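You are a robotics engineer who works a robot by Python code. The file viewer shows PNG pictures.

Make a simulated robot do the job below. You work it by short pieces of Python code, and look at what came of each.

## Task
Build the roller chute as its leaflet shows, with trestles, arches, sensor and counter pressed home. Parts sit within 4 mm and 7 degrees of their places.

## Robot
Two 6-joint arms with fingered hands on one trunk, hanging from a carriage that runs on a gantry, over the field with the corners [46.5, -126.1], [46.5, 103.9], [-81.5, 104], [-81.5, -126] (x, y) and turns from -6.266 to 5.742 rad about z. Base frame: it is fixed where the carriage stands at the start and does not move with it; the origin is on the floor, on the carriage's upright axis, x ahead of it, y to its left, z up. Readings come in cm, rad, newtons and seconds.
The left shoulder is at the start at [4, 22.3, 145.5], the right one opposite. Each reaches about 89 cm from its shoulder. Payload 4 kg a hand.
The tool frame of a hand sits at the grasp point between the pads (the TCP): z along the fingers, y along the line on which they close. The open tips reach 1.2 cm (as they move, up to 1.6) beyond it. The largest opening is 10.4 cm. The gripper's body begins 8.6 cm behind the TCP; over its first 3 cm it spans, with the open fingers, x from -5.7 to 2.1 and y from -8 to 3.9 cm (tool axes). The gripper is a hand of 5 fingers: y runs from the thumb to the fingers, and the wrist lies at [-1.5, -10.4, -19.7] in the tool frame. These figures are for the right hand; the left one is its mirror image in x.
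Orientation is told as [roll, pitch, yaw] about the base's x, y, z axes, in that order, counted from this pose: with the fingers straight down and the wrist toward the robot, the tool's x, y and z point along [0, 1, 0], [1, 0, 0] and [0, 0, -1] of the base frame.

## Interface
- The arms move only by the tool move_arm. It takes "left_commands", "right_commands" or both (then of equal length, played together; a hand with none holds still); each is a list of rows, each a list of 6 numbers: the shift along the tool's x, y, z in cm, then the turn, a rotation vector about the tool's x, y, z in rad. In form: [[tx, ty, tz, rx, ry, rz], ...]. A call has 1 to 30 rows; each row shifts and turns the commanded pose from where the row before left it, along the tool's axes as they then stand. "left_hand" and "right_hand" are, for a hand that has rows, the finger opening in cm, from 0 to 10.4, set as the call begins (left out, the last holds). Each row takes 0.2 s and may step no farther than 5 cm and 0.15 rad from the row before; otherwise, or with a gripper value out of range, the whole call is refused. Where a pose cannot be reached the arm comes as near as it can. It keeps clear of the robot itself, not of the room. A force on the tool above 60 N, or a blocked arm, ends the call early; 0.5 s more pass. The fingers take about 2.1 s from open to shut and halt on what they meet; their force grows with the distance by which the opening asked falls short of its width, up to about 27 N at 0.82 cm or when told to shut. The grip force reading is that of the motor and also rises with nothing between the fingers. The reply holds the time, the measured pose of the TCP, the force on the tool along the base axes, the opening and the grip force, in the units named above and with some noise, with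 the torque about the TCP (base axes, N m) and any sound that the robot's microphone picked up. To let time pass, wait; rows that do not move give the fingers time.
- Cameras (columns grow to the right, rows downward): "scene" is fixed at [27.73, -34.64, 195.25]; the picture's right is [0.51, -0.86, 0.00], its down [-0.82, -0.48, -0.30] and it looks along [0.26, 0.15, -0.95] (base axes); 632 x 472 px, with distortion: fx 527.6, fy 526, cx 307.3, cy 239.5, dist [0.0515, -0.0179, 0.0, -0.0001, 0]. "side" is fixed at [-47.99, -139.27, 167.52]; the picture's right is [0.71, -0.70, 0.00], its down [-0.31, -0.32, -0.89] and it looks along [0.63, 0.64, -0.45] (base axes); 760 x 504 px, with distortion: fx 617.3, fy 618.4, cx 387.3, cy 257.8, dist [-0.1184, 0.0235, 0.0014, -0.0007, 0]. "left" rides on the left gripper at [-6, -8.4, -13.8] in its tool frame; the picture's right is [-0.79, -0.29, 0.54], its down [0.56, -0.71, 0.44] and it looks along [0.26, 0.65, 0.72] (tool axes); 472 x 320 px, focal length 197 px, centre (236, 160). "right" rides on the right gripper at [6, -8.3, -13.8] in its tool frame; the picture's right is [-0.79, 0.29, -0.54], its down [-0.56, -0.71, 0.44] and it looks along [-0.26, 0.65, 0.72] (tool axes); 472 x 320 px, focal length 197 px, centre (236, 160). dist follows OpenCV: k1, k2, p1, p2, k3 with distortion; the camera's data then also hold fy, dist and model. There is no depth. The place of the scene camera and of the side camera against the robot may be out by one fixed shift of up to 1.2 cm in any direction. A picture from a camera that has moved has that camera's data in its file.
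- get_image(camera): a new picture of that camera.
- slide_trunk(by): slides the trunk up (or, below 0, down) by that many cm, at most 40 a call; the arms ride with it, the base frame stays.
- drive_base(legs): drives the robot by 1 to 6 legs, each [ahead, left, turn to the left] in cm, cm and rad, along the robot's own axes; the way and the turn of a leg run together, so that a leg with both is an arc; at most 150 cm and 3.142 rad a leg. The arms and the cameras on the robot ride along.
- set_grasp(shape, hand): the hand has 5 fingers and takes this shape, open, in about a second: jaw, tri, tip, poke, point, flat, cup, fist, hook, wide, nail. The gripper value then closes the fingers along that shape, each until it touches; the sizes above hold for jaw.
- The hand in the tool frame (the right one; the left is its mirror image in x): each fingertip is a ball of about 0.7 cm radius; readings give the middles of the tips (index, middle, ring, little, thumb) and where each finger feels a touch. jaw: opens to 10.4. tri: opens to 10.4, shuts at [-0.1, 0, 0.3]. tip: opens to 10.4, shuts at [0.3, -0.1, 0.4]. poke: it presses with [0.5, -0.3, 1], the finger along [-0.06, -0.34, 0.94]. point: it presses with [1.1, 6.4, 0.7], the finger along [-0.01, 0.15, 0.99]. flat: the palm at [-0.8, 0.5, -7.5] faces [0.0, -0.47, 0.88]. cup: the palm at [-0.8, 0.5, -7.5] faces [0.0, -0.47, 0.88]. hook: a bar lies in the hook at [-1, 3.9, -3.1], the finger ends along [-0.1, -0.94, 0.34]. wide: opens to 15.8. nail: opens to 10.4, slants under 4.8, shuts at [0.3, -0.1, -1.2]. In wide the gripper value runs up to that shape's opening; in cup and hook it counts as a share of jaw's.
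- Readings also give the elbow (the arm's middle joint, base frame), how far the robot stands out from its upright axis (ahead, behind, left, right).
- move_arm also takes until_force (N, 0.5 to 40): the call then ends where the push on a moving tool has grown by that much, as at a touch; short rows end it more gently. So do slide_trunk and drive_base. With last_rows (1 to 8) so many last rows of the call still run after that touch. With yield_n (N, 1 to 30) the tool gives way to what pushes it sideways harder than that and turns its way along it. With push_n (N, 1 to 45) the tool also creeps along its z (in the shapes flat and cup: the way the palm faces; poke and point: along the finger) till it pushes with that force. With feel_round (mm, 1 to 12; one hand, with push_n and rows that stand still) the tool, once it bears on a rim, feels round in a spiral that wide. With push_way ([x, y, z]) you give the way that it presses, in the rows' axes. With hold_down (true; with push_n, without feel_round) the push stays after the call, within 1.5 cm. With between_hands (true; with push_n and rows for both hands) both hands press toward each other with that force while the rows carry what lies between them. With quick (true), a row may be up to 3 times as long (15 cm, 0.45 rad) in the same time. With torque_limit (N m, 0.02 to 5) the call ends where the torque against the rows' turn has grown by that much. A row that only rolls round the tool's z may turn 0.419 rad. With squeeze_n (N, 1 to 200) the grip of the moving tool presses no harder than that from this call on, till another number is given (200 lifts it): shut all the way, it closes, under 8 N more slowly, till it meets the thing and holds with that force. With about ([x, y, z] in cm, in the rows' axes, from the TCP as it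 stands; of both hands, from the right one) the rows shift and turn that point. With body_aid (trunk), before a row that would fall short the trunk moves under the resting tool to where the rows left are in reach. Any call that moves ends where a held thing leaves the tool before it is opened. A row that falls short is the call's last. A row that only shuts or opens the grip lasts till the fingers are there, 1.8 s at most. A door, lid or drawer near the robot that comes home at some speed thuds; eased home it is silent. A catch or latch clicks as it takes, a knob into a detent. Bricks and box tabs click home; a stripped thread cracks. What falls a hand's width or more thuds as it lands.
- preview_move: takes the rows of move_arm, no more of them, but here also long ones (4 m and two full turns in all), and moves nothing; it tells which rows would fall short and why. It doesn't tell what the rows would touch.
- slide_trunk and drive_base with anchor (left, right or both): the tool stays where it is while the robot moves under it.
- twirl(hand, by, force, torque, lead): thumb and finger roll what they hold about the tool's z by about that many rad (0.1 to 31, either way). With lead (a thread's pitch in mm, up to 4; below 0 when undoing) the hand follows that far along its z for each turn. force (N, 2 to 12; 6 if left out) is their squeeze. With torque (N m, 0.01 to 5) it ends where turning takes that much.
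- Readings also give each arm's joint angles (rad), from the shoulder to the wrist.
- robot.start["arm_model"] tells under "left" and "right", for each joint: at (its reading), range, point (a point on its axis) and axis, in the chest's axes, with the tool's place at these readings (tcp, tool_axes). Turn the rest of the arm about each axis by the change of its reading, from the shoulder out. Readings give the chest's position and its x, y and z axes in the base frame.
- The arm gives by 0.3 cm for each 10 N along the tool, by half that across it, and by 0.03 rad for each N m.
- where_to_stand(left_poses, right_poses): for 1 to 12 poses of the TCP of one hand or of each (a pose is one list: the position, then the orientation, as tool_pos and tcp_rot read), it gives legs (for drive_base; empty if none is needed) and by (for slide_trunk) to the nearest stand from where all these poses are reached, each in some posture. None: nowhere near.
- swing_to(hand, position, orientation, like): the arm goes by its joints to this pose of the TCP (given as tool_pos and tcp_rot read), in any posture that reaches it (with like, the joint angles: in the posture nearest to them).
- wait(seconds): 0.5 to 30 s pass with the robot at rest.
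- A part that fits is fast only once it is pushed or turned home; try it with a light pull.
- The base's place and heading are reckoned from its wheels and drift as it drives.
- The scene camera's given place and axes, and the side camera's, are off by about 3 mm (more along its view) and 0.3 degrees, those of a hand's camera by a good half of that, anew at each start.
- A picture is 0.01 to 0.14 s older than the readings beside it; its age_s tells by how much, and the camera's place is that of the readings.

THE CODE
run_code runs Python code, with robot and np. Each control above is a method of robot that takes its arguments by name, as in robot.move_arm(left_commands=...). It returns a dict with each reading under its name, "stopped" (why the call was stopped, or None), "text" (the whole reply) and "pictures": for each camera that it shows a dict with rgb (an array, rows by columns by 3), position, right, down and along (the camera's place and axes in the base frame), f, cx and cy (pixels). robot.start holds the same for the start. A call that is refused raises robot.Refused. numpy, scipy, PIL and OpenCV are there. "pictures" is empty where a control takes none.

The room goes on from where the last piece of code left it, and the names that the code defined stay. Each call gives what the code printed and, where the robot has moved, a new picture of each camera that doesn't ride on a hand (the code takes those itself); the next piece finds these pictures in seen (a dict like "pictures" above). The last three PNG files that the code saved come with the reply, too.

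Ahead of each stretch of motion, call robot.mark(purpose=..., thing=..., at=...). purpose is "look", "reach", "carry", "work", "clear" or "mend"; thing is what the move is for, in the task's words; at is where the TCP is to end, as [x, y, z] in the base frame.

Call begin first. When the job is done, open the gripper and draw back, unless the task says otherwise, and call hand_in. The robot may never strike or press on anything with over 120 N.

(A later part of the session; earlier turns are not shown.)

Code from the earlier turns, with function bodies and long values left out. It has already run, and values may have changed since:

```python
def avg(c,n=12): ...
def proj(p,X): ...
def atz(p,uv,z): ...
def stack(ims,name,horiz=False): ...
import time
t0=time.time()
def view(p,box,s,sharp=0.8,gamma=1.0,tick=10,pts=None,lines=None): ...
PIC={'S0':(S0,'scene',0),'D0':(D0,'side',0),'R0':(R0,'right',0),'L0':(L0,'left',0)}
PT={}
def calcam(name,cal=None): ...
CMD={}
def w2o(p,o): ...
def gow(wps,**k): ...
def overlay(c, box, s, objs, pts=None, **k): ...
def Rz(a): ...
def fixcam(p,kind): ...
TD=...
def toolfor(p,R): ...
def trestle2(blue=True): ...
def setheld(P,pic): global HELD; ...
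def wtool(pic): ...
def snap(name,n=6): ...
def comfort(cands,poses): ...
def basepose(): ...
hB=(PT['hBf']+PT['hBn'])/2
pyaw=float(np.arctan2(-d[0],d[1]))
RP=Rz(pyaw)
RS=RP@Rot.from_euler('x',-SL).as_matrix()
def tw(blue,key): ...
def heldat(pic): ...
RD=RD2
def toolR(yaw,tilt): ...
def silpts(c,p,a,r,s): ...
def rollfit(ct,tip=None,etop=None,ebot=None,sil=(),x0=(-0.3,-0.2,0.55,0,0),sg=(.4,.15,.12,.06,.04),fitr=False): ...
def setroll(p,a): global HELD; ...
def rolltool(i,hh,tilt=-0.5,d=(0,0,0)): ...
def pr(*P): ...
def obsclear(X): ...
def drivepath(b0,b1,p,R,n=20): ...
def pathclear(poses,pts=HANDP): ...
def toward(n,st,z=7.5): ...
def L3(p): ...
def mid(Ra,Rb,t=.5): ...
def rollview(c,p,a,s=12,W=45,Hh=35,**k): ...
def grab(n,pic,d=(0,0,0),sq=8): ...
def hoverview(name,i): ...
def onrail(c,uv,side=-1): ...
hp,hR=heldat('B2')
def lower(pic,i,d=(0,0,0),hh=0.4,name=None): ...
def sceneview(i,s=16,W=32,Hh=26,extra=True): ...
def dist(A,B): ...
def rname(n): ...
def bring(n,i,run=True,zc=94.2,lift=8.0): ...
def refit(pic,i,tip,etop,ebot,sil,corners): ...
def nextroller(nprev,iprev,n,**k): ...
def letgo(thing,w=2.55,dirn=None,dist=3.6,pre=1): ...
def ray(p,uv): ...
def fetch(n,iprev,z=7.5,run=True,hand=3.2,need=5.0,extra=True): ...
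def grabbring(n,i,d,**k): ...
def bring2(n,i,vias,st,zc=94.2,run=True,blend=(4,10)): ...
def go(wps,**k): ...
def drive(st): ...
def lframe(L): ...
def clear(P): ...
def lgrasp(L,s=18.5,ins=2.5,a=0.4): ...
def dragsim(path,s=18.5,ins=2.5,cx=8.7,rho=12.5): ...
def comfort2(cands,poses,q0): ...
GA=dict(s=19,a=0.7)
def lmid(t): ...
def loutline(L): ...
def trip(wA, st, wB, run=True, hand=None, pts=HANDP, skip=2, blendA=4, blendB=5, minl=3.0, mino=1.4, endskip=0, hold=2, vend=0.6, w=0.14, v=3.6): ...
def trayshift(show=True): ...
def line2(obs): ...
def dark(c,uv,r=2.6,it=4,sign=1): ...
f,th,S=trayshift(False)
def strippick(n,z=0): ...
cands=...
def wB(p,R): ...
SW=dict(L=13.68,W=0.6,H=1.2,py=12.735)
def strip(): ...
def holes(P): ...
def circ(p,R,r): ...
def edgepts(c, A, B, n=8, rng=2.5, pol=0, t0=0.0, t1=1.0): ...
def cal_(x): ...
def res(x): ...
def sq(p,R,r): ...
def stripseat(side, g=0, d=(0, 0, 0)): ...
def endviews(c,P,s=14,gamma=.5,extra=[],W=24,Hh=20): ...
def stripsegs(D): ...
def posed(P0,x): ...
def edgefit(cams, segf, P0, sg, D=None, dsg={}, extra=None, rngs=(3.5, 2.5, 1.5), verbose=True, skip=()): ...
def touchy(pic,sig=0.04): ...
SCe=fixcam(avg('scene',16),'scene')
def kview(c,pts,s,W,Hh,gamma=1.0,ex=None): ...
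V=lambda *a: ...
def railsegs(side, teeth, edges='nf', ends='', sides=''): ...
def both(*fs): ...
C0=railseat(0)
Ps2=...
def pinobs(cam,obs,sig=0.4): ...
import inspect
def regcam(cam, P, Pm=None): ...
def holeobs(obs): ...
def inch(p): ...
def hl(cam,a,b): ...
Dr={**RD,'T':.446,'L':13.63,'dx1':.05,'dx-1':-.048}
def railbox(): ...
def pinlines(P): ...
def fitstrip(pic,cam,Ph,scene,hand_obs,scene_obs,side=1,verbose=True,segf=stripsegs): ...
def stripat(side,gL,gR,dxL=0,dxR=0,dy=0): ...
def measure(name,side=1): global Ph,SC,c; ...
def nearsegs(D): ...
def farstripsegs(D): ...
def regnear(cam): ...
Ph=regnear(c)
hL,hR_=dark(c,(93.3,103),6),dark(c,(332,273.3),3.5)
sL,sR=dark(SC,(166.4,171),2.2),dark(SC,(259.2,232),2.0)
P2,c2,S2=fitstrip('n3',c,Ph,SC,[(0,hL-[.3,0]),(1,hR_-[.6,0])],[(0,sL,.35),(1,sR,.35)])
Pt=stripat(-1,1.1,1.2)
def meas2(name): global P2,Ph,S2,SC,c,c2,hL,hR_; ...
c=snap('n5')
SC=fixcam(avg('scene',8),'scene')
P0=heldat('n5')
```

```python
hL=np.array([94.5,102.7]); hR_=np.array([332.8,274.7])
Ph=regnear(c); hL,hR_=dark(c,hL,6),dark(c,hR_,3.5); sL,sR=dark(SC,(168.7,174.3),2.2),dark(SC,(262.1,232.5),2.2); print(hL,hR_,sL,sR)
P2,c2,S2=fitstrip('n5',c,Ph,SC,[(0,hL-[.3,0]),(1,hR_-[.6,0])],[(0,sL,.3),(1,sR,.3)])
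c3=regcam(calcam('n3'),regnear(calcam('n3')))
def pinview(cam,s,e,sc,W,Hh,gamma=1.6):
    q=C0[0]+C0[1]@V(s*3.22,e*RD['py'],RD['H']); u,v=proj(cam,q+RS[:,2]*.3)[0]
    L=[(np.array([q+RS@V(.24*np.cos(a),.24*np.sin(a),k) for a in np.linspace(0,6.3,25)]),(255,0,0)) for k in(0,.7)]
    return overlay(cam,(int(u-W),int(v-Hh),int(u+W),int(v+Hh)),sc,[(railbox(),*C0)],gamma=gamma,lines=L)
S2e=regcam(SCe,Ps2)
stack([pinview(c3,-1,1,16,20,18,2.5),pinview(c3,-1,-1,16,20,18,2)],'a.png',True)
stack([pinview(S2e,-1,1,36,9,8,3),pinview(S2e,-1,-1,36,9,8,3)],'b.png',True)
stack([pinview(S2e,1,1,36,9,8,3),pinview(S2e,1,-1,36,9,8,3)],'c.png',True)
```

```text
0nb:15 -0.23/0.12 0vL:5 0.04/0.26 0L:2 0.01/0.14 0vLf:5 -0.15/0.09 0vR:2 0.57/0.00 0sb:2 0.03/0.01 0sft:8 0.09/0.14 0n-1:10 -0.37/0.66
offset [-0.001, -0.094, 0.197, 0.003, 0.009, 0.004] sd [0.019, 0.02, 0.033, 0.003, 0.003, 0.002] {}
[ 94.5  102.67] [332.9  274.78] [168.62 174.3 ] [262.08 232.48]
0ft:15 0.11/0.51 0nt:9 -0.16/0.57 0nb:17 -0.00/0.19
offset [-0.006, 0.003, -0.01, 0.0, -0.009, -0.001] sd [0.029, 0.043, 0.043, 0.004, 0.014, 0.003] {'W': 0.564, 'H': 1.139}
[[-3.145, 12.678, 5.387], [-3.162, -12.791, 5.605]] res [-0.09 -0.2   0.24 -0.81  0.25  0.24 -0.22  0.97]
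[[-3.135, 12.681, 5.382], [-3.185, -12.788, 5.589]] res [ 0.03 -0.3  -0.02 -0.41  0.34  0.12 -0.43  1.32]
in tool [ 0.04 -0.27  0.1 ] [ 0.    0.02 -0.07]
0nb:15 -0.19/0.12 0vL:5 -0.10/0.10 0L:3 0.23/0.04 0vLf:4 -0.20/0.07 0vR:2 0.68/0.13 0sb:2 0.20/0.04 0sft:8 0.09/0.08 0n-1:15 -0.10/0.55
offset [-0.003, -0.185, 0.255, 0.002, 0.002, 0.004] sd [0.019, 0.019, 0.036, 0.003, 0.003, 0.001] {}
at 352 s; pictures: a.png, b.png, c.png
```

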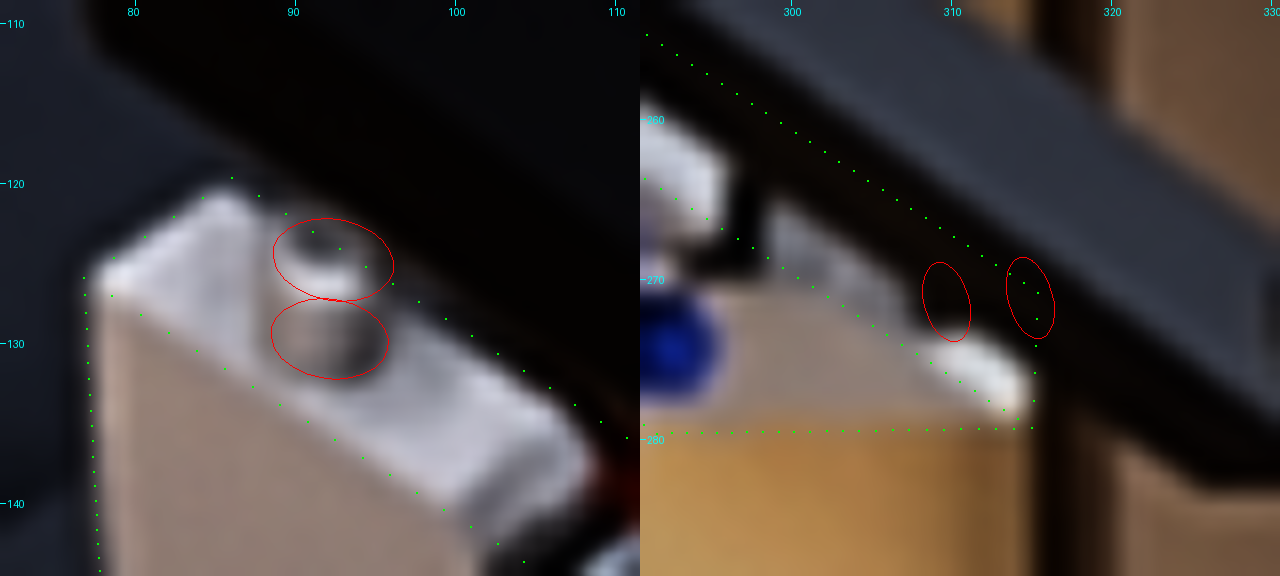

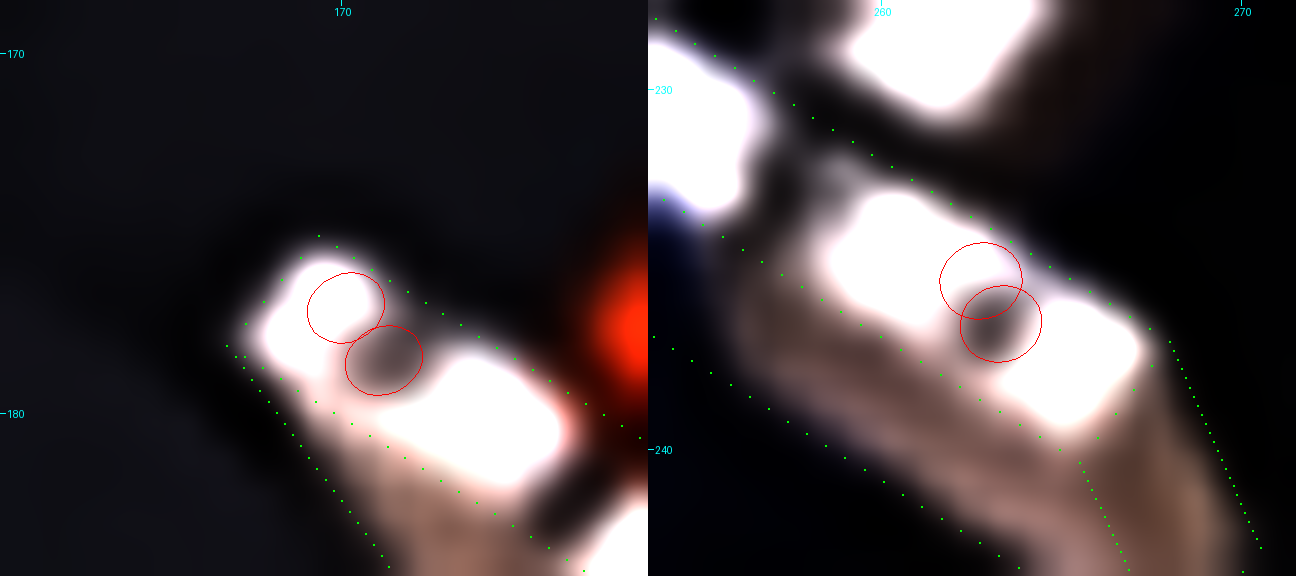

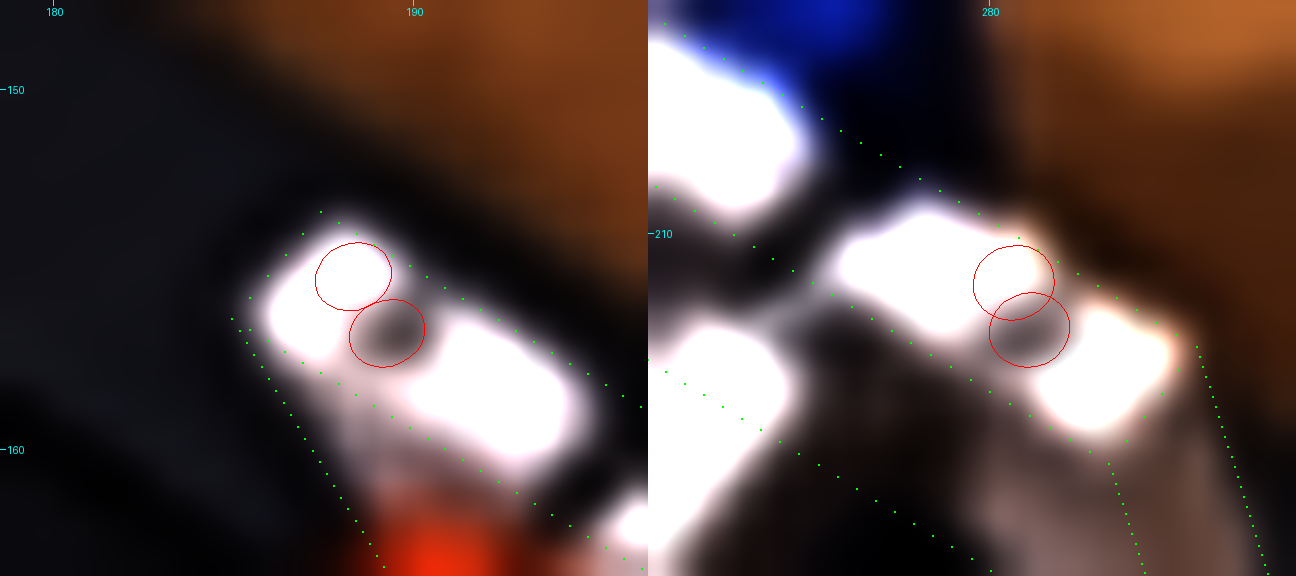

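```python
p0,R0_=CMD['right']; d=RS@V(-0.11,0.08,0)
r=go([(p0+d+RS[:,2]*0.0,R0_),(p0+d-RS[:,2]*0.95,R0_)],v=0.2,w=0.01,blend=0.03,hold=1,until_force=3.5)
c=snap('n6'); SC=fixcam(avg('scene',8),'scene'); P0=heldat('n6'); print([np.round(inch(q),3).tolist() for q in holes(P0)])
stack([endviews(c,P0,gamma=.8),endviews(regcam(SC,Ps2),P0,s=28,W=12,Hh=10,gamma=.8)],'b.png')
```

```text
t 353.9 stop None pos [52.69, 3.69, 89.47] rot [-0.112, -0.029, 0.002] F [0.7, 0.5, 1.6] T [0.02, -0.04, 0.0] w 0.81 g 10.0 q [ 0.46 -0.11  0.84 -0.81 -1.14  1.29]
    right_touch [[0.53, 0.59, 0.57], [-1.04, 0.27, 0.24], None, None, [0.02, -0.63, 0.3]]
    right joints allow a turn about the tool's z of [0.524, -2.269]
   err mm [-0.9   0.29 -0.58] mrad [1.15 0.55 0.74]
[[-3.306, 12.733, 4.468], [-3.33, -12.737, 4.447]]
at 354 s; pictures: scene, side, t.png, b.png
```

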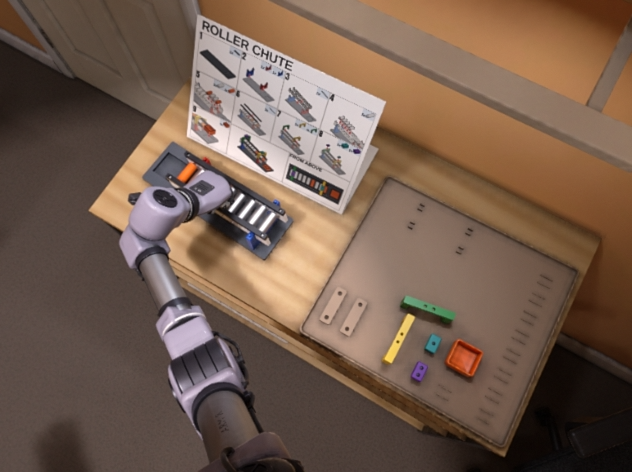

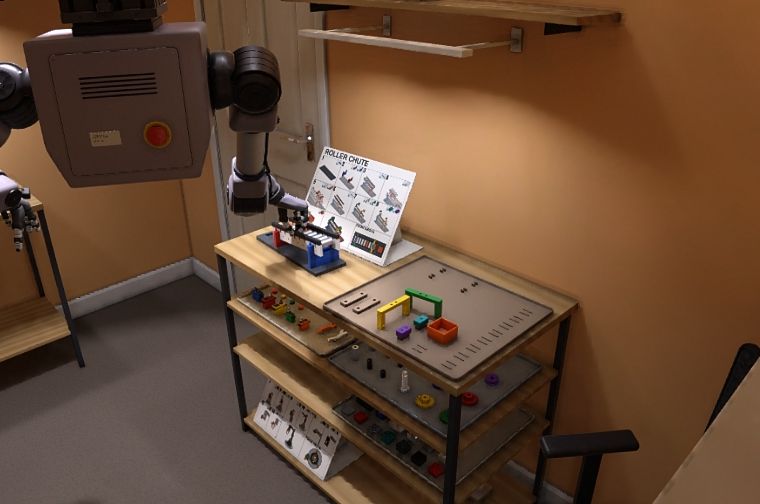

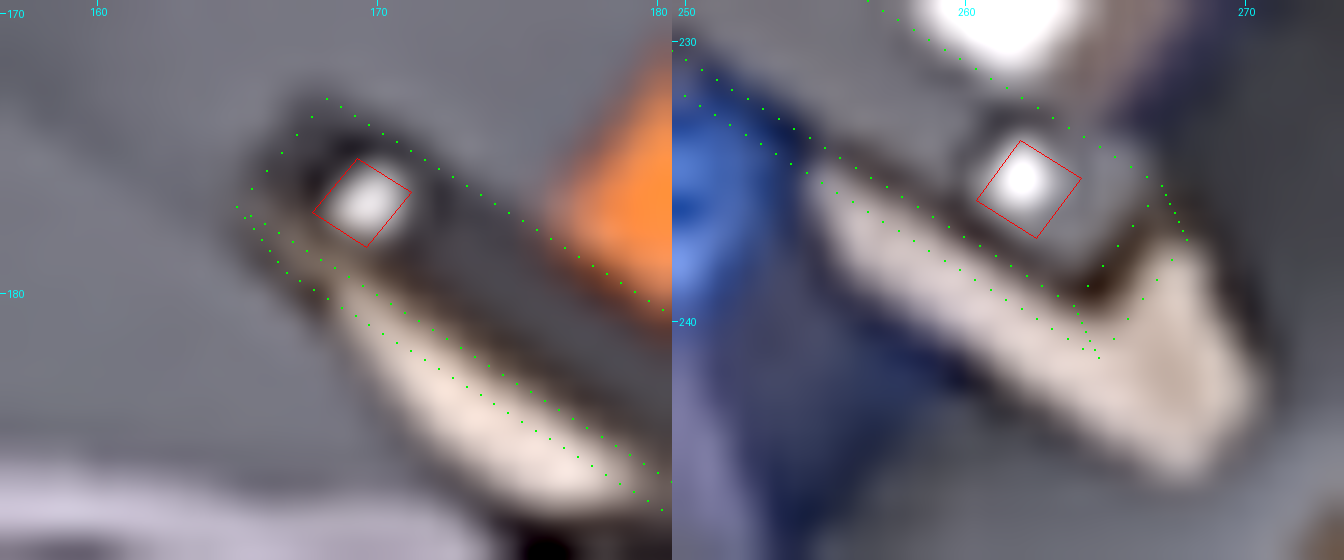

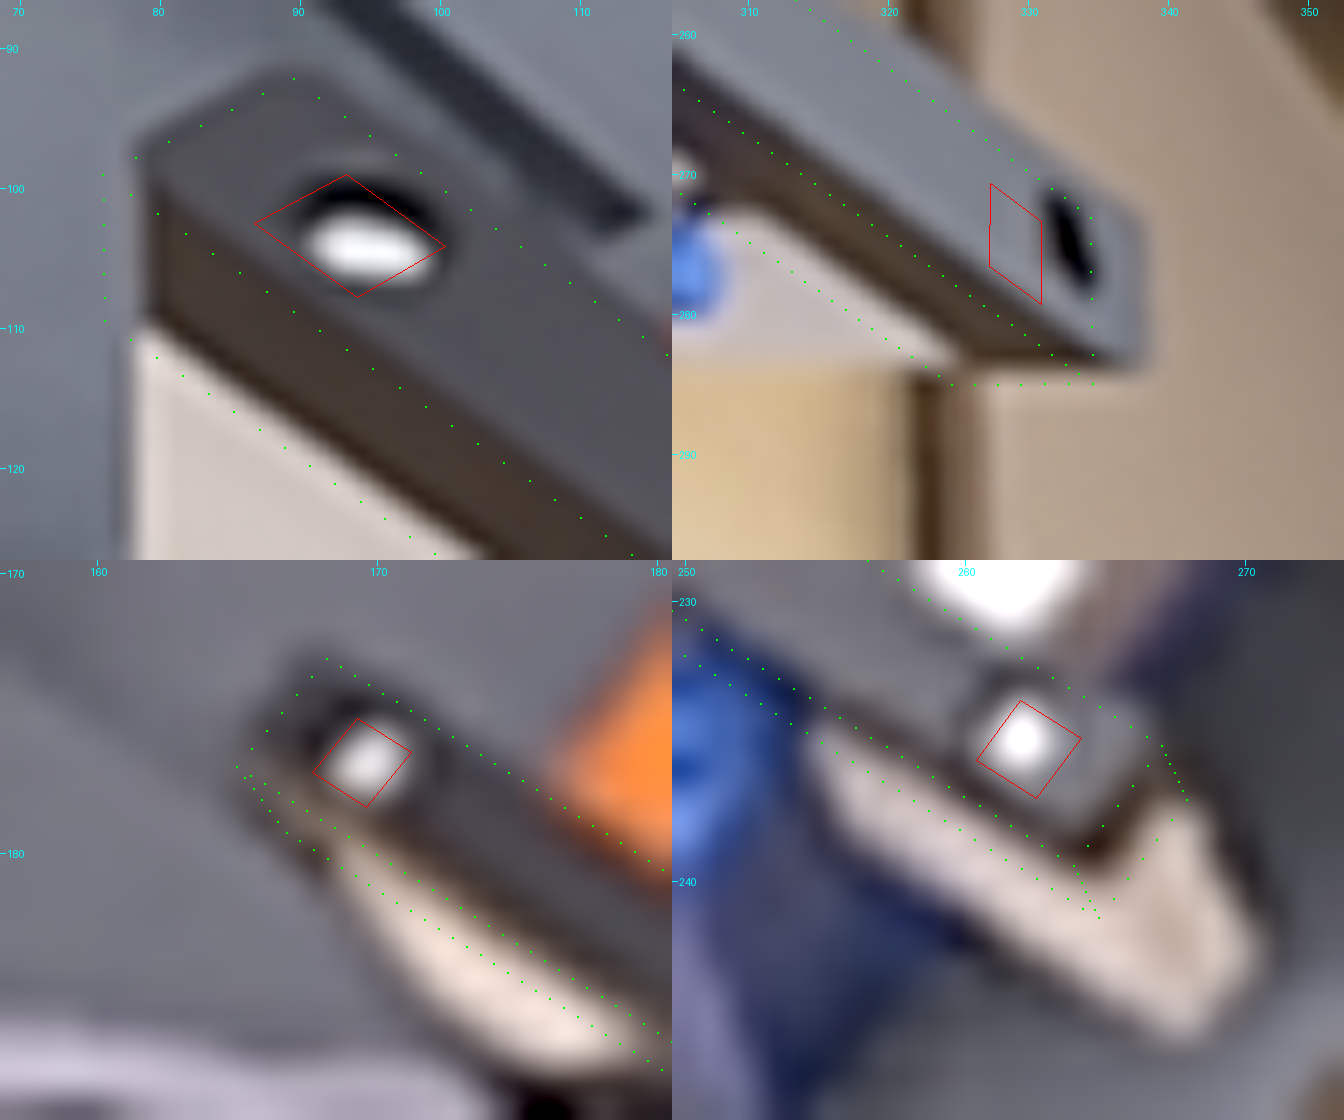

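```python
SD=fixcam(avg('side',10),'side'); SC=fixcam(avg('scene',10),'scene')
view(SC,(375,285,495,395),9,gamma=.8).save('a.png'); view(SD,(365,275,470,355),11,gamma=.8).save('b.png')
L=[]
for k,(p,kind,ep) in PIC.items():
    if kind!='right': continue
    cam=calcam(k); row=[k]
    for q in([57,-45.9,84],[48.2,-43.4,84],[51.2,-50.2,82.5],[44.7,-50.2,82.5]):
        d=np.array(q)-cam['position']; uv=proj(cam,q)[0]
        row.append((round(np.linalg.norm(d)),int(uv[0]),int(uv[1])) if d@cam['along']>0 and 5<uv[0]<467 and 5<uv[1]<315 and not(uv[0]>235 and 100<uv[1]<250) and not(uv[0]>330 and uv[1]>100) else None)
    if any(x and x[0]<34 for x in row[1:]): print(row)
print(PT)
```

```text
['D0', (26, 34, 77), None, (23, 27, 158), None]
['R30', (21, 173, 309), (19, 95, 226), None, None]
['A1', None, (13, 72, 228), None, None]
['B0', (20, 78, 213), None, (21, 101, 311), None]
['B1', (12, 76, 179), None, None, None]
['C0', (32, 110, 37), (29, 12, 42), (28, 106, 90), (25, 52, 121)]
['O10', (29, 175, 92), (24, 111, 120), (25, 179, 146), (22, 150, 188)]
{'bin9': array([70.79, 12.73, 88.07]), 'fa1': array([70.03, -4.27, 86.54]), 'fa2': array([ 70.48, -17.69,  86.33]), 'fa3': array([ 68.06, -17.9 ,  82.89]), 'fa4': array([67.99, -4.16, 82.67]), 'g1': array([ 57.48, -44.9 ,  86.01]), 'g2': array([ 57.76, -46.68,  86.01]), 'hBf': array([58.12, -6.93, 81.41]), 'hBn': array([52.13, -6.49, 81.41]), 'hRf': array([59.45, 12.52, 81.41]), 'hRn': array([53.46, 12.94, 81.41]), 'lBL': array([66.49, 22.51, 80.81]), 'lBR': array([ 67.21, -19.41,  80.6 ]), 'lTL': array([ 81.54,  22.63, 106.7 ]), 'lTR': array([ 82.06, -19.19, 106.72]), 'lfootR': array([ 86.19, -19.28,  80.45]), 'p1': array([ 44.63, -50.14,  83.04]), 'p2': array([ 46.23, -50.11,  83.09]), 'pkFL': array([60.12, 23.31, 81.44]), 'plFL':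 array([62.95, 24.18, 81.39]), 'plFR': array([ 60.42, -10.8 ,  81.38]), 'plNR': array([ 49.03, -10.12,  81.42]), 'te': array([ 51.94, -50.1 ,  83.07]), 'y1': array([ 48.05, -43.24,  86.01]), 'y2': array([ 49.85, -43.25,  86.  ]), 'tabNL': array([38.92, 31.18, 80.  ]), 'kn': array([ 46.03, -28.01,  81.06]), 'kf': array([ 52.08, -28.03,  81.06]), 'r1L': array([ 74.04, -27.81,  84.7 ]), 'r1R': array([ 74.11, -53.27,  84.7 ]), 'r2L': array([ 79.05, -27.77,  84.71]), 'r2R': array([ 79.1 , -53.32,  84.7 ]), 's2L': array([ 69.01, -27.84,  81.67]), 's2R': array([ 69.06, -53.3 ,  81.67]), 'pkFR': array([59.72, 17.5 , 81.41]), 'pkNR': array([53.88, 18.02, 81.41]), 'pkNL': array([54.24, 23.85, 81.41]), 'rn': array([ 46.03, -33.06,  81.06]), 'rf': array([ 52.08, -33.05,  81.06])}
at 354 s; pictures: a.png, b.png
```

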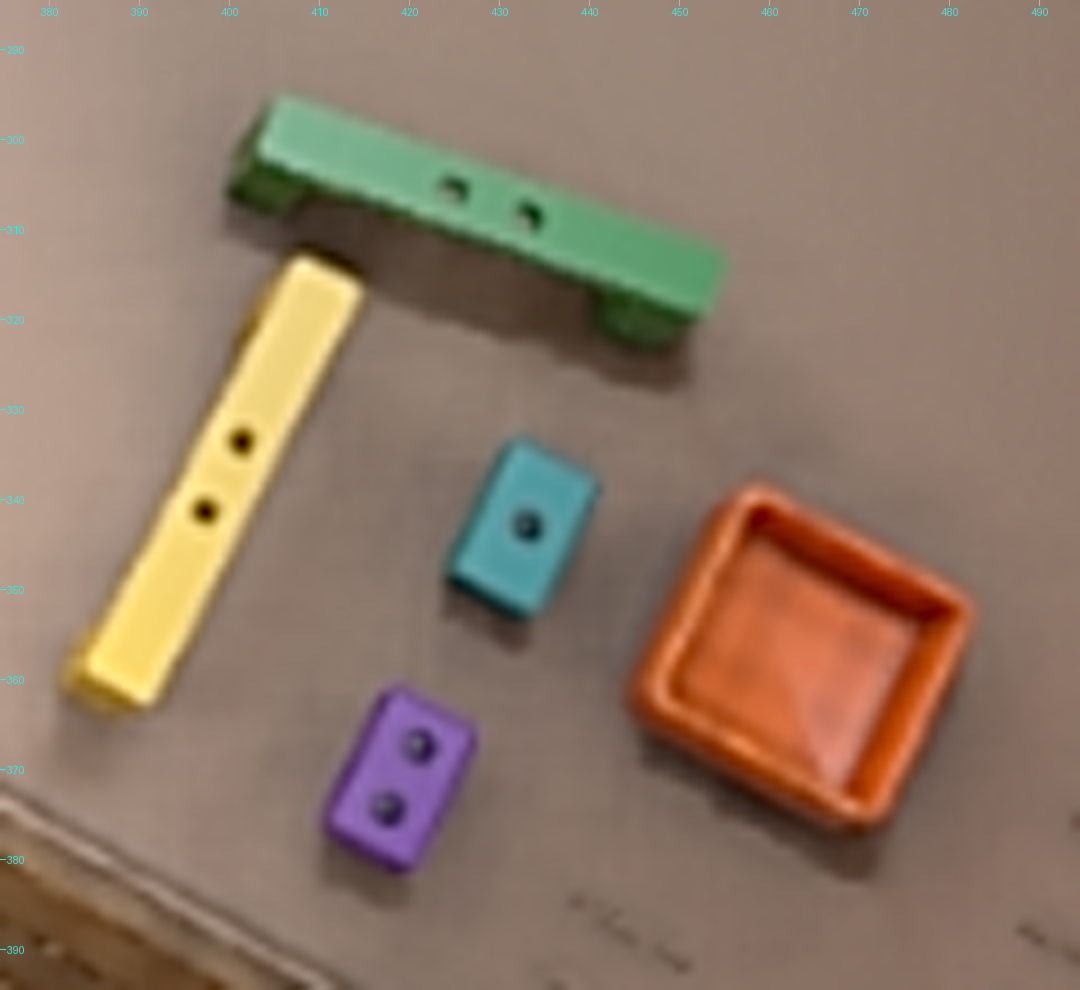

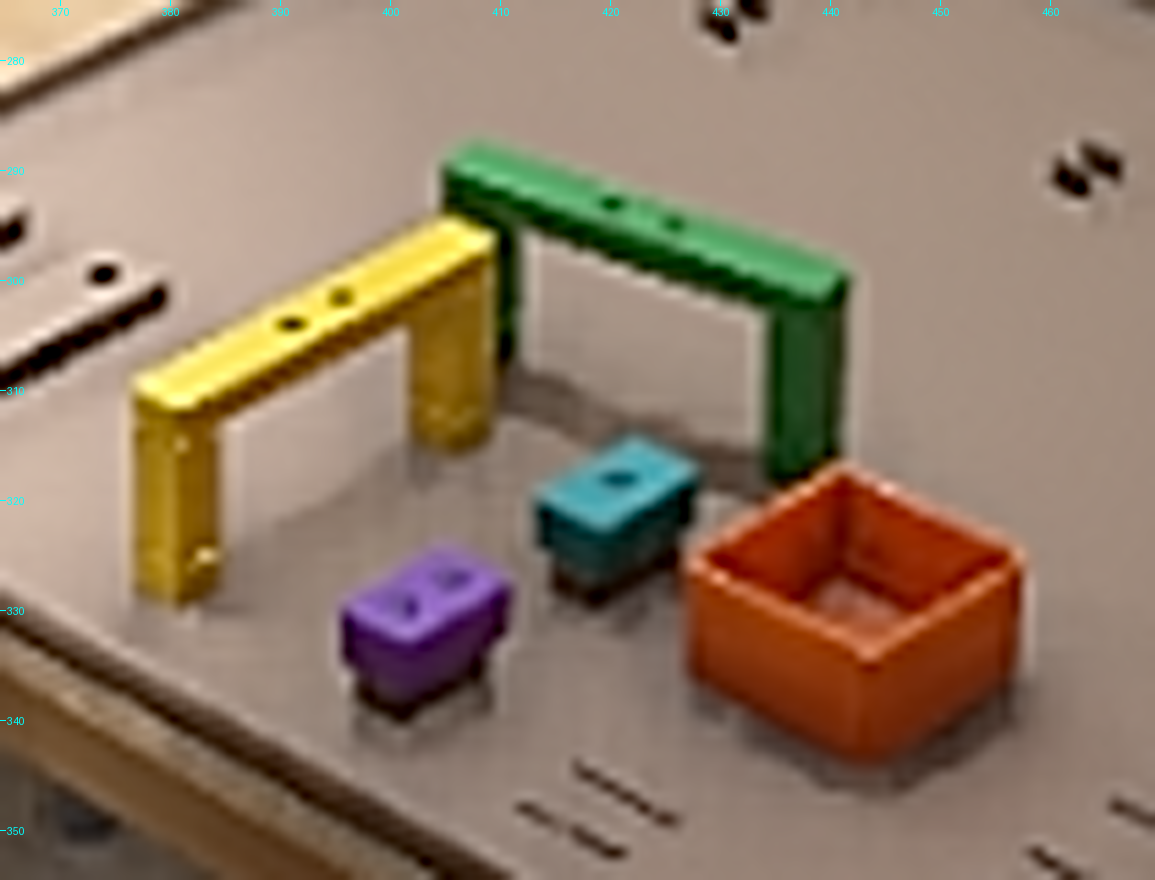

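```python
view(calcam('O10'),(60,50,250,230),6,gamma=.7).save('a.png')
stack([view(calcam('B0'),(0,130,200,320),3.5 if False else 4,gamma=.7),view(calcam('B1'),(0,60,200,320),3,gamma=.7)],'b.png',True)
stack([view(calcam('A1'),(0,100,220,320),3,gamma=.7),view(calcam('R30'),(20,130,240,320),3,gamma=.7)],'c.png',True)
```

```text
at 354 s; pictures: a.png, b.png, c.png
```

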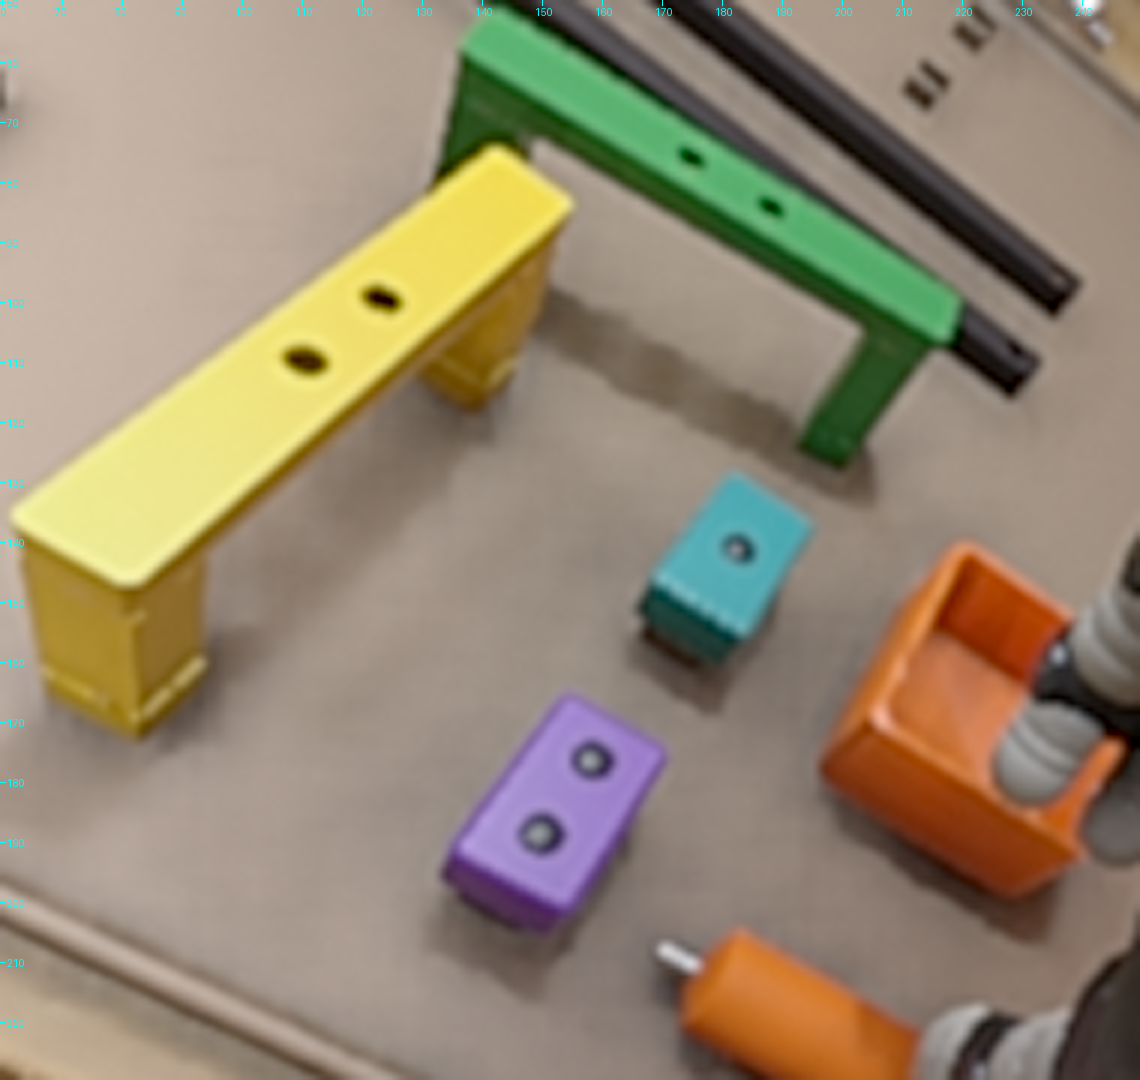

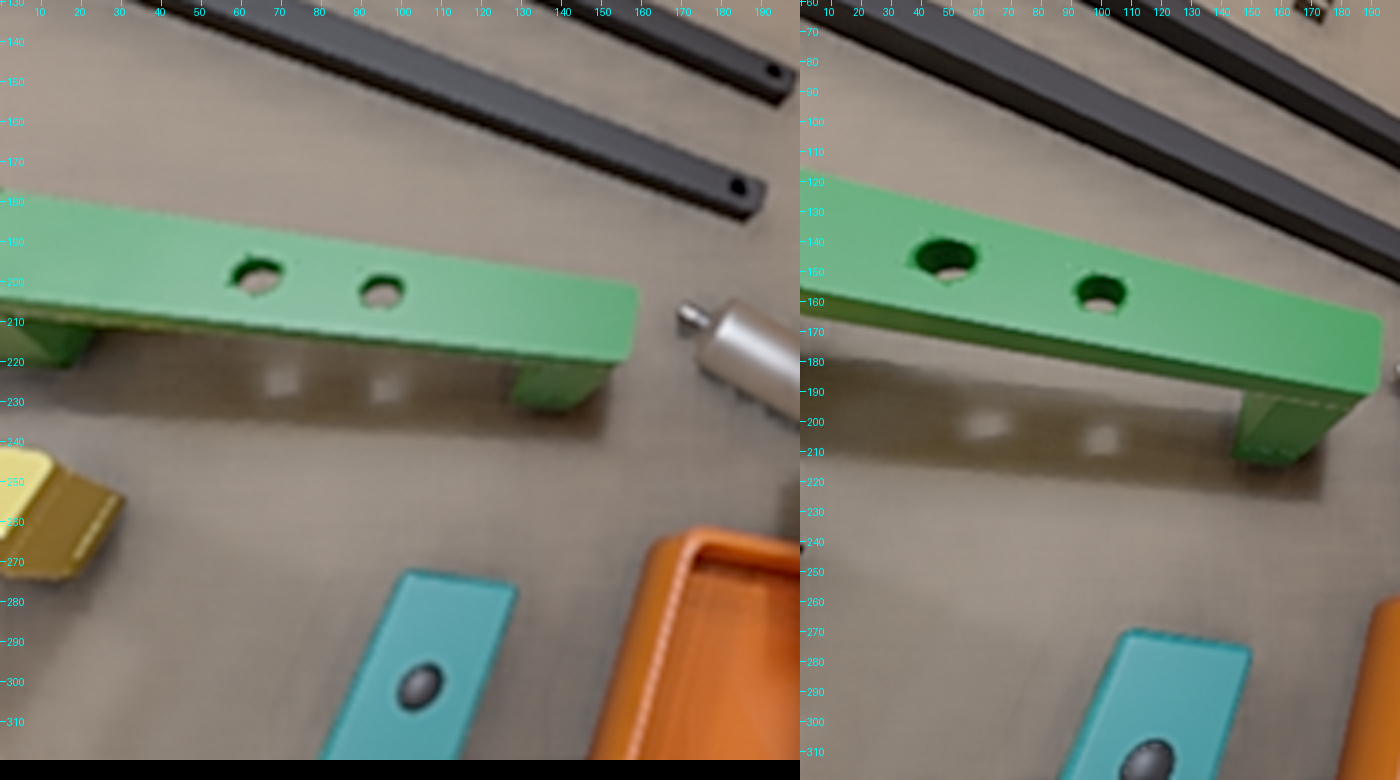

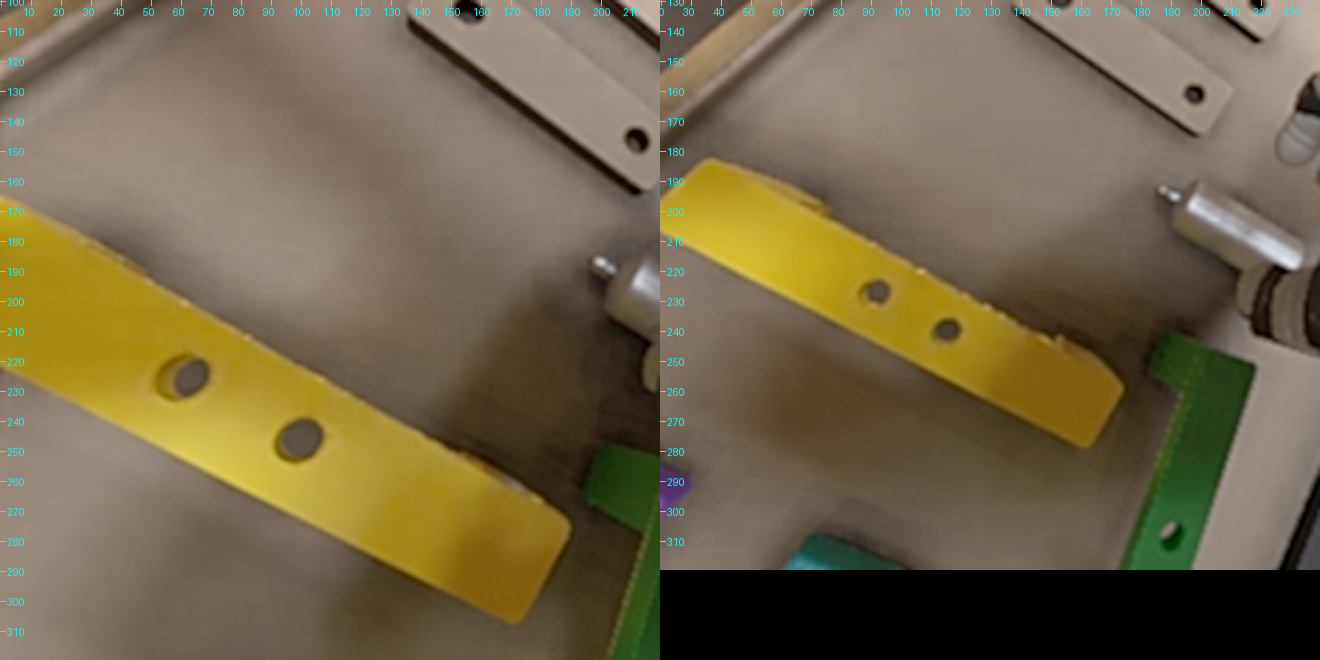

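```python
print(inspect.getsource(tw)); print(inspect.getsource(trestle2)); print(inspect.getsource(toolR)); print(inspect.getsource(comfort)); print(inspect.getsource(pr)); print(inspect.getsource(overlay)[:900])
AD={'L':5.4,'W':.8,'H':5.6,'B':1.0,'G':1.6}
def arch(D=None):   # origin: top centre; x along the beam
    D=D or AD; L,W,H,B,G=[D[k] for k in 'LWHBG']
    return [([-L,-W,-B],[L,W,0]),([-L,-W,-H],[-L+G,W,-B]),([L-G,-W,-H],[L,W,-B])]
Y0=((PT['y1']+PT['y2'])/2,Rz(np.arctan2(*(PT['y2']-PT['y1'])[1::-1]))); G0=((PT['g1']+PT['g2'])/2,Rz(np.arctan2(*(PT['g1']-PT['g2'])[1::-1])))
cam=calcam('O10')
overlay(cam,(55,45,235,180),7,[(arch(),*Y0),(arch(),*G0)],gamma=.7).save('a.png')
```

```text
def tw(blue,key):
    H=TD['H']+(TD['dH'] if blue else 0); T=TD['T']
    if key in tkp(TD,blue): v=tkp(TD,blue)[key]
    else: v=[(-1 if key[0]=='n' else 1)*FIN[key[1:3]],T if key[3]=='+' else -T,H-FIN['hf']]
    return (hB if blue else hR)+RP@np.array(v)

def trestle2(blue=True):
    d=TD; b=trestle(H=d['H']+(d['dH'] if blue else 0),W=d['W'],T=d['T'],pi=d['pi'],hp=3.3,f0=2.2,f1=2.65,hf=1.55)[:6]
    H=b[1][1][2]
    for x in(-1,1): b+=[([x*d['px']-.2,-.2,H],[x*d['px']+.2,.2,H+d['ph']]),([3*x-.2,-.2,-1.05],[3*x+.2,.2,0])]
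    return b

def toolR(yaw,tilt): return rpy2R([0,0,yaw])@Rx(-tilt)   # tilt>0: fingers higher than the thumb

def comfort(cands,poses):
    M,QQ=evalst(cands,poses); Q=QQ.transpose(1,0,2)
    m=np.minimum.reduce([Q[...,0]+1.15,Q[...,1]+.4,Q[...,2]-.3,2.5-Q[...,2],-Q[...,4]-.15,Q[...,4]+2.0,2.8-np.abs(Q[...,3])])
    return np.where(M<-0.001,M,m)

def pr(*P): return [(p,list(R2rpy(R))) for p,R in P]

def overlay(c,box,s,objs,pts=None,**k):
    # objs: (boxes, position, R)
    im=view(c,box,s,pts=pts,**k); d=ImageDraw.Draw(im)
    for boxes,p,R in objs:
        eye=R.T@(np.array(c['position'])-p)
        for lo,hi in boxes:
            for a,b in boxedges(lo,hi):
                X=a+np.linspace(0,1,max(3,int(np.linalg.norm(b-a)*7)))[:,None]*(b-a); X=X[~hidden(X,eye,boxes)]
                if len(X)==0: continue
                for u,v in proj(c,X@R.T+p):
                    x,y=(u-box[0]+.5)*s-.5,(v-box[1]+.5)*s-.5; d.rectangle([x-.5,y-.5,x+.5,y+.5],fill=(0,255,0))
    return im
at 354 s; pictures: a.png
```

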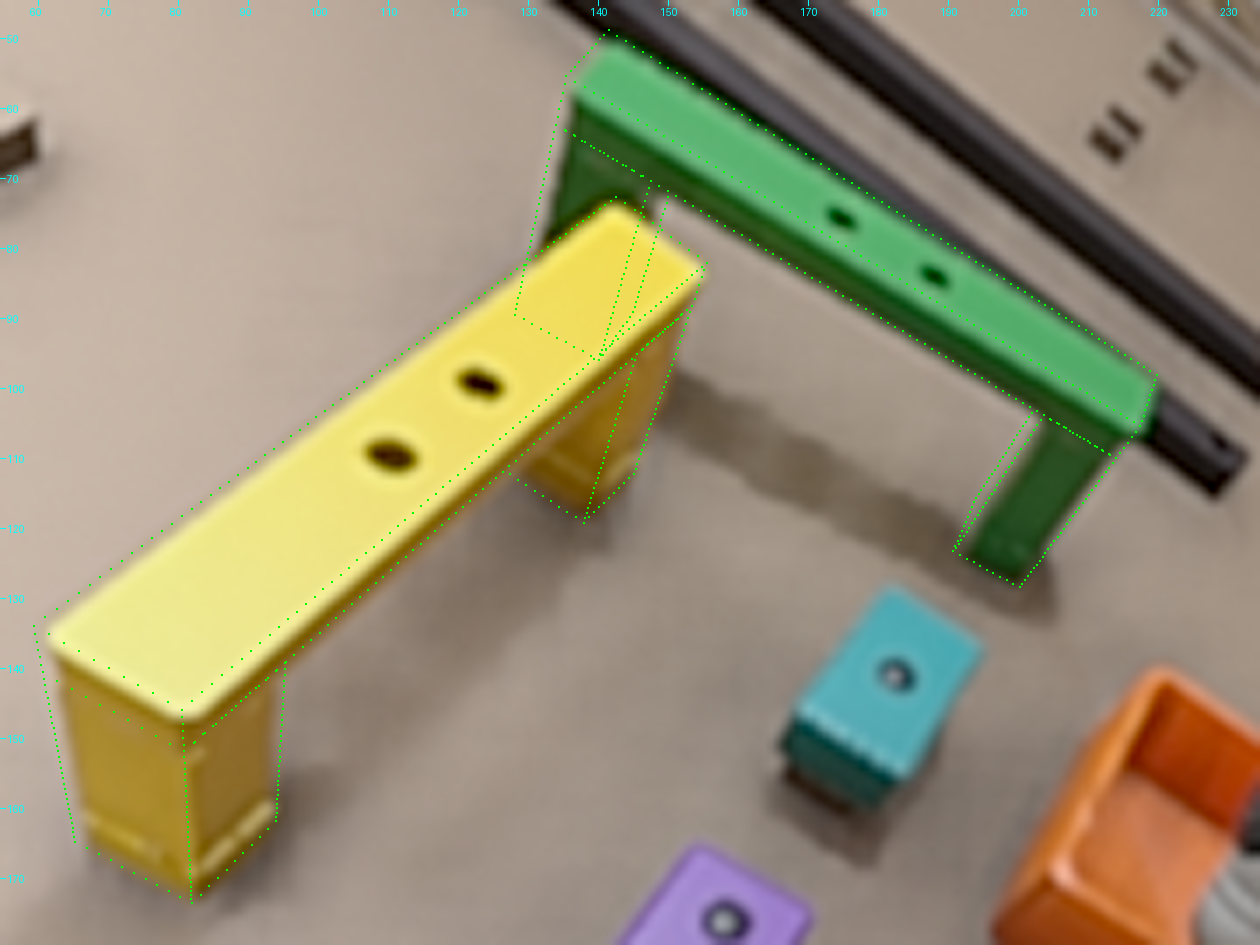

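```python
AD={'L':5.35,'W':.75,'H':5.6,'B':1.0,'G':1.5}
f,th,S_=trayshift(False); print(th,S_ if np.size(S_)<5 else '')
def mv(P): return np.r_[f(P[0])[:2],P[0][2]],Rz(th)@P[1]
YA,GA=mv(Y0),mv(G0); print(YA[0],GA[0],np.arctan2(YA[1][1,0],YA[1][0,0]),np.arctan2(GA[1][1,0],GA[1][0,0]))
overlay(SC,(375,285,465,375),12,[(arch(),*YA),(arch(),*GA)],gamma=.8).save('a.png')
def archseat(blue,g=0,d=(0,0)):
    H=TD['H']+(TD['dH'] if blue else 0); return (hB if blue else hR)+RP@V(d[0],d[1],H+AD['H']+g),RP
gy=np.arctan2(GA[1][1,0],GA[1][0,0])-np.pi/2; yy=np.arctan2(YA[1][1,0],YA[1][0,0])+np.pi/2
R90=toolR(pyaw+np.pi/2,0)
POS={'gpick':[(GA[0],toolR(gy,0)),(GA[0]+[0,0,9],toolR(gy,0))],'gplace':[(archseat(True)[0],R90),(archseat(True,4)[0],R90)],
     'ypick':[(YA[0],toolR(yy,0)),(YA[0]+[0,0,9],toolR(yy,0))],'yplace':[(archseat(False)[0],R90),(archseat(False,4)[0],R90)],
     'ppick':[(V(44.7,-50.4,82.7),toolR(1.6,0)),(V(44.7,-50.4,90),toolR(1.6,0))],'tpick':[(V(51.2,-50.3,82.7),toolR(1.6,0)),(V(51.2,-50.3,90),toolR(1.6,0))],
     'bpick':[(V(51.7,-57.2,82.7),toolR(0,0))],'bplace':[(V(57,20.67,83.5),toolR(pyaw,0)),(V(57,20.67,92),toolR(pyaw,0))],'bplace90':[(V(57,20.67,83.5),R90),(V(57,20.67,92),R90)]}
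print(basepose())
cands=np.array([(x,y,a) for x in range(-12,25,4) for y in range(-76,5,4) for a in np.arange(0,1.81,0.2)])
import time; t0=time.time()
CF={k:comfort(cands,pr(*v)) for k,v in POS.items()}; print(time.time()-t0)
here=np.array([basepose()])
for k in POS: print(k,'here',comfort(here,pr(*POS[k])).round(2),'best',CF[k].max().round(2),cands[CF[k].argmax()])
for a,b in[('gpick','gplace'),('gplace','ypick'),('ypick','yplace'),('ppick','gplace'),('tpick','yplace')]:
    m=np.minimum(CF[a],CF[b]); o=np.argsort(-m)[:4]; print(a,b,[(cands[i].round(1).tolist(),round(m[i],2)) for i in o])
```

```text
code131:9: RuntimeWarning: Mean of empty slice.
  G=[o for o in out if o[2]>0.8]; A=np.array([o[0][:2] for o in G]); B=np.array([o[1][:2] for o in G]); ca,cb=A.mean(0),B.mean(0)
numpy/_core/_methods.py:144: RuntimeWarning: invalid value encountered in scalar divide
  ret = ret.dtype.type(ret / rcount)
Traceback (most recent call last):
  File "code177", line 2, in <module>
    f,th,S_=trayshift(False); print(th,S_ if np.size(S_)<5 else '')
            ~~~~~~~~~^^^^^^^
  File "code131", line 10, in trayshift
    th=np.arctan2(((A-ca)[:,0]*(B-cb)[:,1]-(A-ca)[:,1]*(B-cb)[:,0]).sum(),((A-ca)*(B-cb)).sum()); f=lambda q:np.r_[Rz(th)[:2,:2]@(np.array(q[:2])-ca)+cb,q[2:]]
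                   ~~~~~~^^^^^
IndexError: too many indices for array: array is 1-dimensional, but 2 were indexed
at 354 s; pictures: none, as the robot has not moved
```

```python
def archtop(D):
    L,W=D['L'],D['W']
    return [('a',V(-L+.5,W,0),V(L-.5,W,0),10),('b',V(-L+.5,-W,0),V(L-.5,-W,0),10),('e+',V(L,-W+.3,0),V(L,W-.3,0),3),('e-',V(-L,-W+.3,0),V(-L,W-.3,0),3)]
S0c=calcam('S0') if 'S0' in PIC else None
def fitholes(cam,P,guess):
    h2=[dark(cam,g,2.4) for g in guess]; X=[atz(cam,q,86.0) for q in h2]; return np.array(X).reshape(2,3)
Yh=fitholes(SC,Y0,[(397.3,341.3),(401.3,333.5)]); Gh=fitholes(SC,G0,[(433.2,308.4),(424.9,305.4)]); print(Yh,Gh)
YA=(Yh.mean(0),Rz(0.015)@Y0[1]); GA=(Gh.mean(0),Rz(0.015)@G0[1])
YA,_=edgefit([(SC,.4,None)],archtop,YA,[.2,.2,.02,.002,.002,.03],AD,{},rngs=(1.5,1.2))
GA,_=edgefit([(SC,.4,None)],archtop,GA,[.2,.2,.02,.002,.002,.03],AD,{},rngs=(1.5,1.2))
print(YA[0],GA[0],np.arctan2(YA[1][1,0],YA[1][0,0]),np.arctan2(GA[1][1,0],GA[1][0,0]))
overlay(SC,(375,285,465,375),12,[(arch(),*YA),(arch(),*GA)],gamma=.8).save('a.png')
def archseat(blue,g=0,d=(0,0)):
    H=TD['H']+(TD['dH'] if blue else 0); return (hB if blue else hR)+RP@V(d[0],d[1],H+AD['H']+g),RP
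gy=np.arctan2(GA[1][1,0],GA[1][0,0])-np.pi/2; yy=np.arctan2(YA[1][1,0],YA[1][0,0])+np.pi/2
R90=toolR(pyaw+np.pi/2,0)
POS={'gpick':[(GA[0],toolR(gy,0)),(GA[0]+[0,0,9],toolR(gy,0))],'gplace':[(archseat(True)[0],R90),(archseat(True,4)[0],R90)],
     'ypick':[(YA[0],toolR(yy,0)),(YA[0]+[0,0,9],toolR(yy,0))],'yplace':[(archseat(False)[0],R90),(archseat(False,4)[0],R90)],
     'ppick':[(V(44.7,-50.4,82.7),toolR(1.6,0)),(V(44.7,-50.4,90),toolR(1.6,0))],'tpick':[(V(51.2,-50.3,82.7),toolR(1.6,0)),(V(51.2,-50.3,90),toolR(1.6,0))],
     'bpick':[(V(51.7,-57.2,82.7),toolR(0,0))],'bpick90':[(V(51.7,-57.2,82.7),toolR(1.57,0))],'bplace':[(V(57,20.67,83.5),toolR(pyaw,0)),(V(57,20.67,92),toolR(pyaw,0))],'bplace90':[(V(57,20.67,83.5),R90),(V(57,20.67,92),R90)]}
print(basepose())
cands=np.array([(x,y,a) for x in range(-12,25,4) for y in range(-76,5,4) for a in np.arange(0,1.81,0.2)])
import time; t0=time.time()
CF={k:comfort(cands,pr(*v)) for k,v in POS.items()}; print(time.time()-t0)
here=np.array([basepose()])
for k in POS: print(k,'here',comfort(here,pr(*POS[k])).round(2),'best',CF[k].max().round(2),cands[CF[k].argmax()])
for a,b in[('gpick','gplace'),('gplace','ypick'),('ypick','yplace'),('ppick','gplace'),('tpick','yplace')]:
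    m=np.minimum(CF[a],CF[b]); o=np.argsort(-m)[:4]; print(a,b,[(cands[i].round(1).tolist(),round(m[i],2)) for i in o])
```

```text
[[ 47.26 -43.53  86.  ]
 [ 49.04 -43.54  86.  ]] [[ 57.03 -46.89  86.  ]
 [ 56.73 -45.12  86.  ]]
0a:10 0.38/0.07 0b:10 -0.38/0.07 0e+:3 -0.21/0.10 0e-:3 0.18/0.02
offset [0.018, -0.022, 0.001, -0.0, -0.0, 0.003] sd [0.034, 0.019, 0.02, 0.002, 0.002, 0.006] {}
0a:10 0.06/0.16 0b:4 0.03/0.76 0e+:3 0.16/0.10 0e-:1 -0.78/0.00
offset [0.064, 0.142, -0.001, -0.0, -0.0, -0.006] sd [0.043, 0.025, 0.02, 0.002, 0.002, 0.007] {}
[ 48.17 -43.56  86.  ] [ 56.73 -45.96  86.  ] 0.01318754690388117 1.7404214536947018
[ -3.93 -28.17   1.  ]
Traceback (most recent call last):
  File "code178", line 24, in <module>
    CF={k:comfort(cands,pr(*v)) for k,v in POS.items()}; print(time.time()-t0)
          ~~~~~~~^^^^^^^^^^^^^^
  File "code39", line 3, in comfort
    M,QQ=evalst(cands,poses); Q=QQ.transpose(1,0,2)
         ~~~~~~^^^^^^^^^^^^^
  File "code6", line 31, in evalst
    P=np.einsum('nij,nj->ni',Rh,np.array(pos)-cands[:,[0,1,3]]); Rt=Rh@rpy2R([0,0,yaw] if np.isscalar(yaw) else yaw)
                                              ~~~~~^^^^^^^^^^^
IndexError: index 3 is out of bounds for axis 1 with size 3
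at 354 s; pictures: a.png
```

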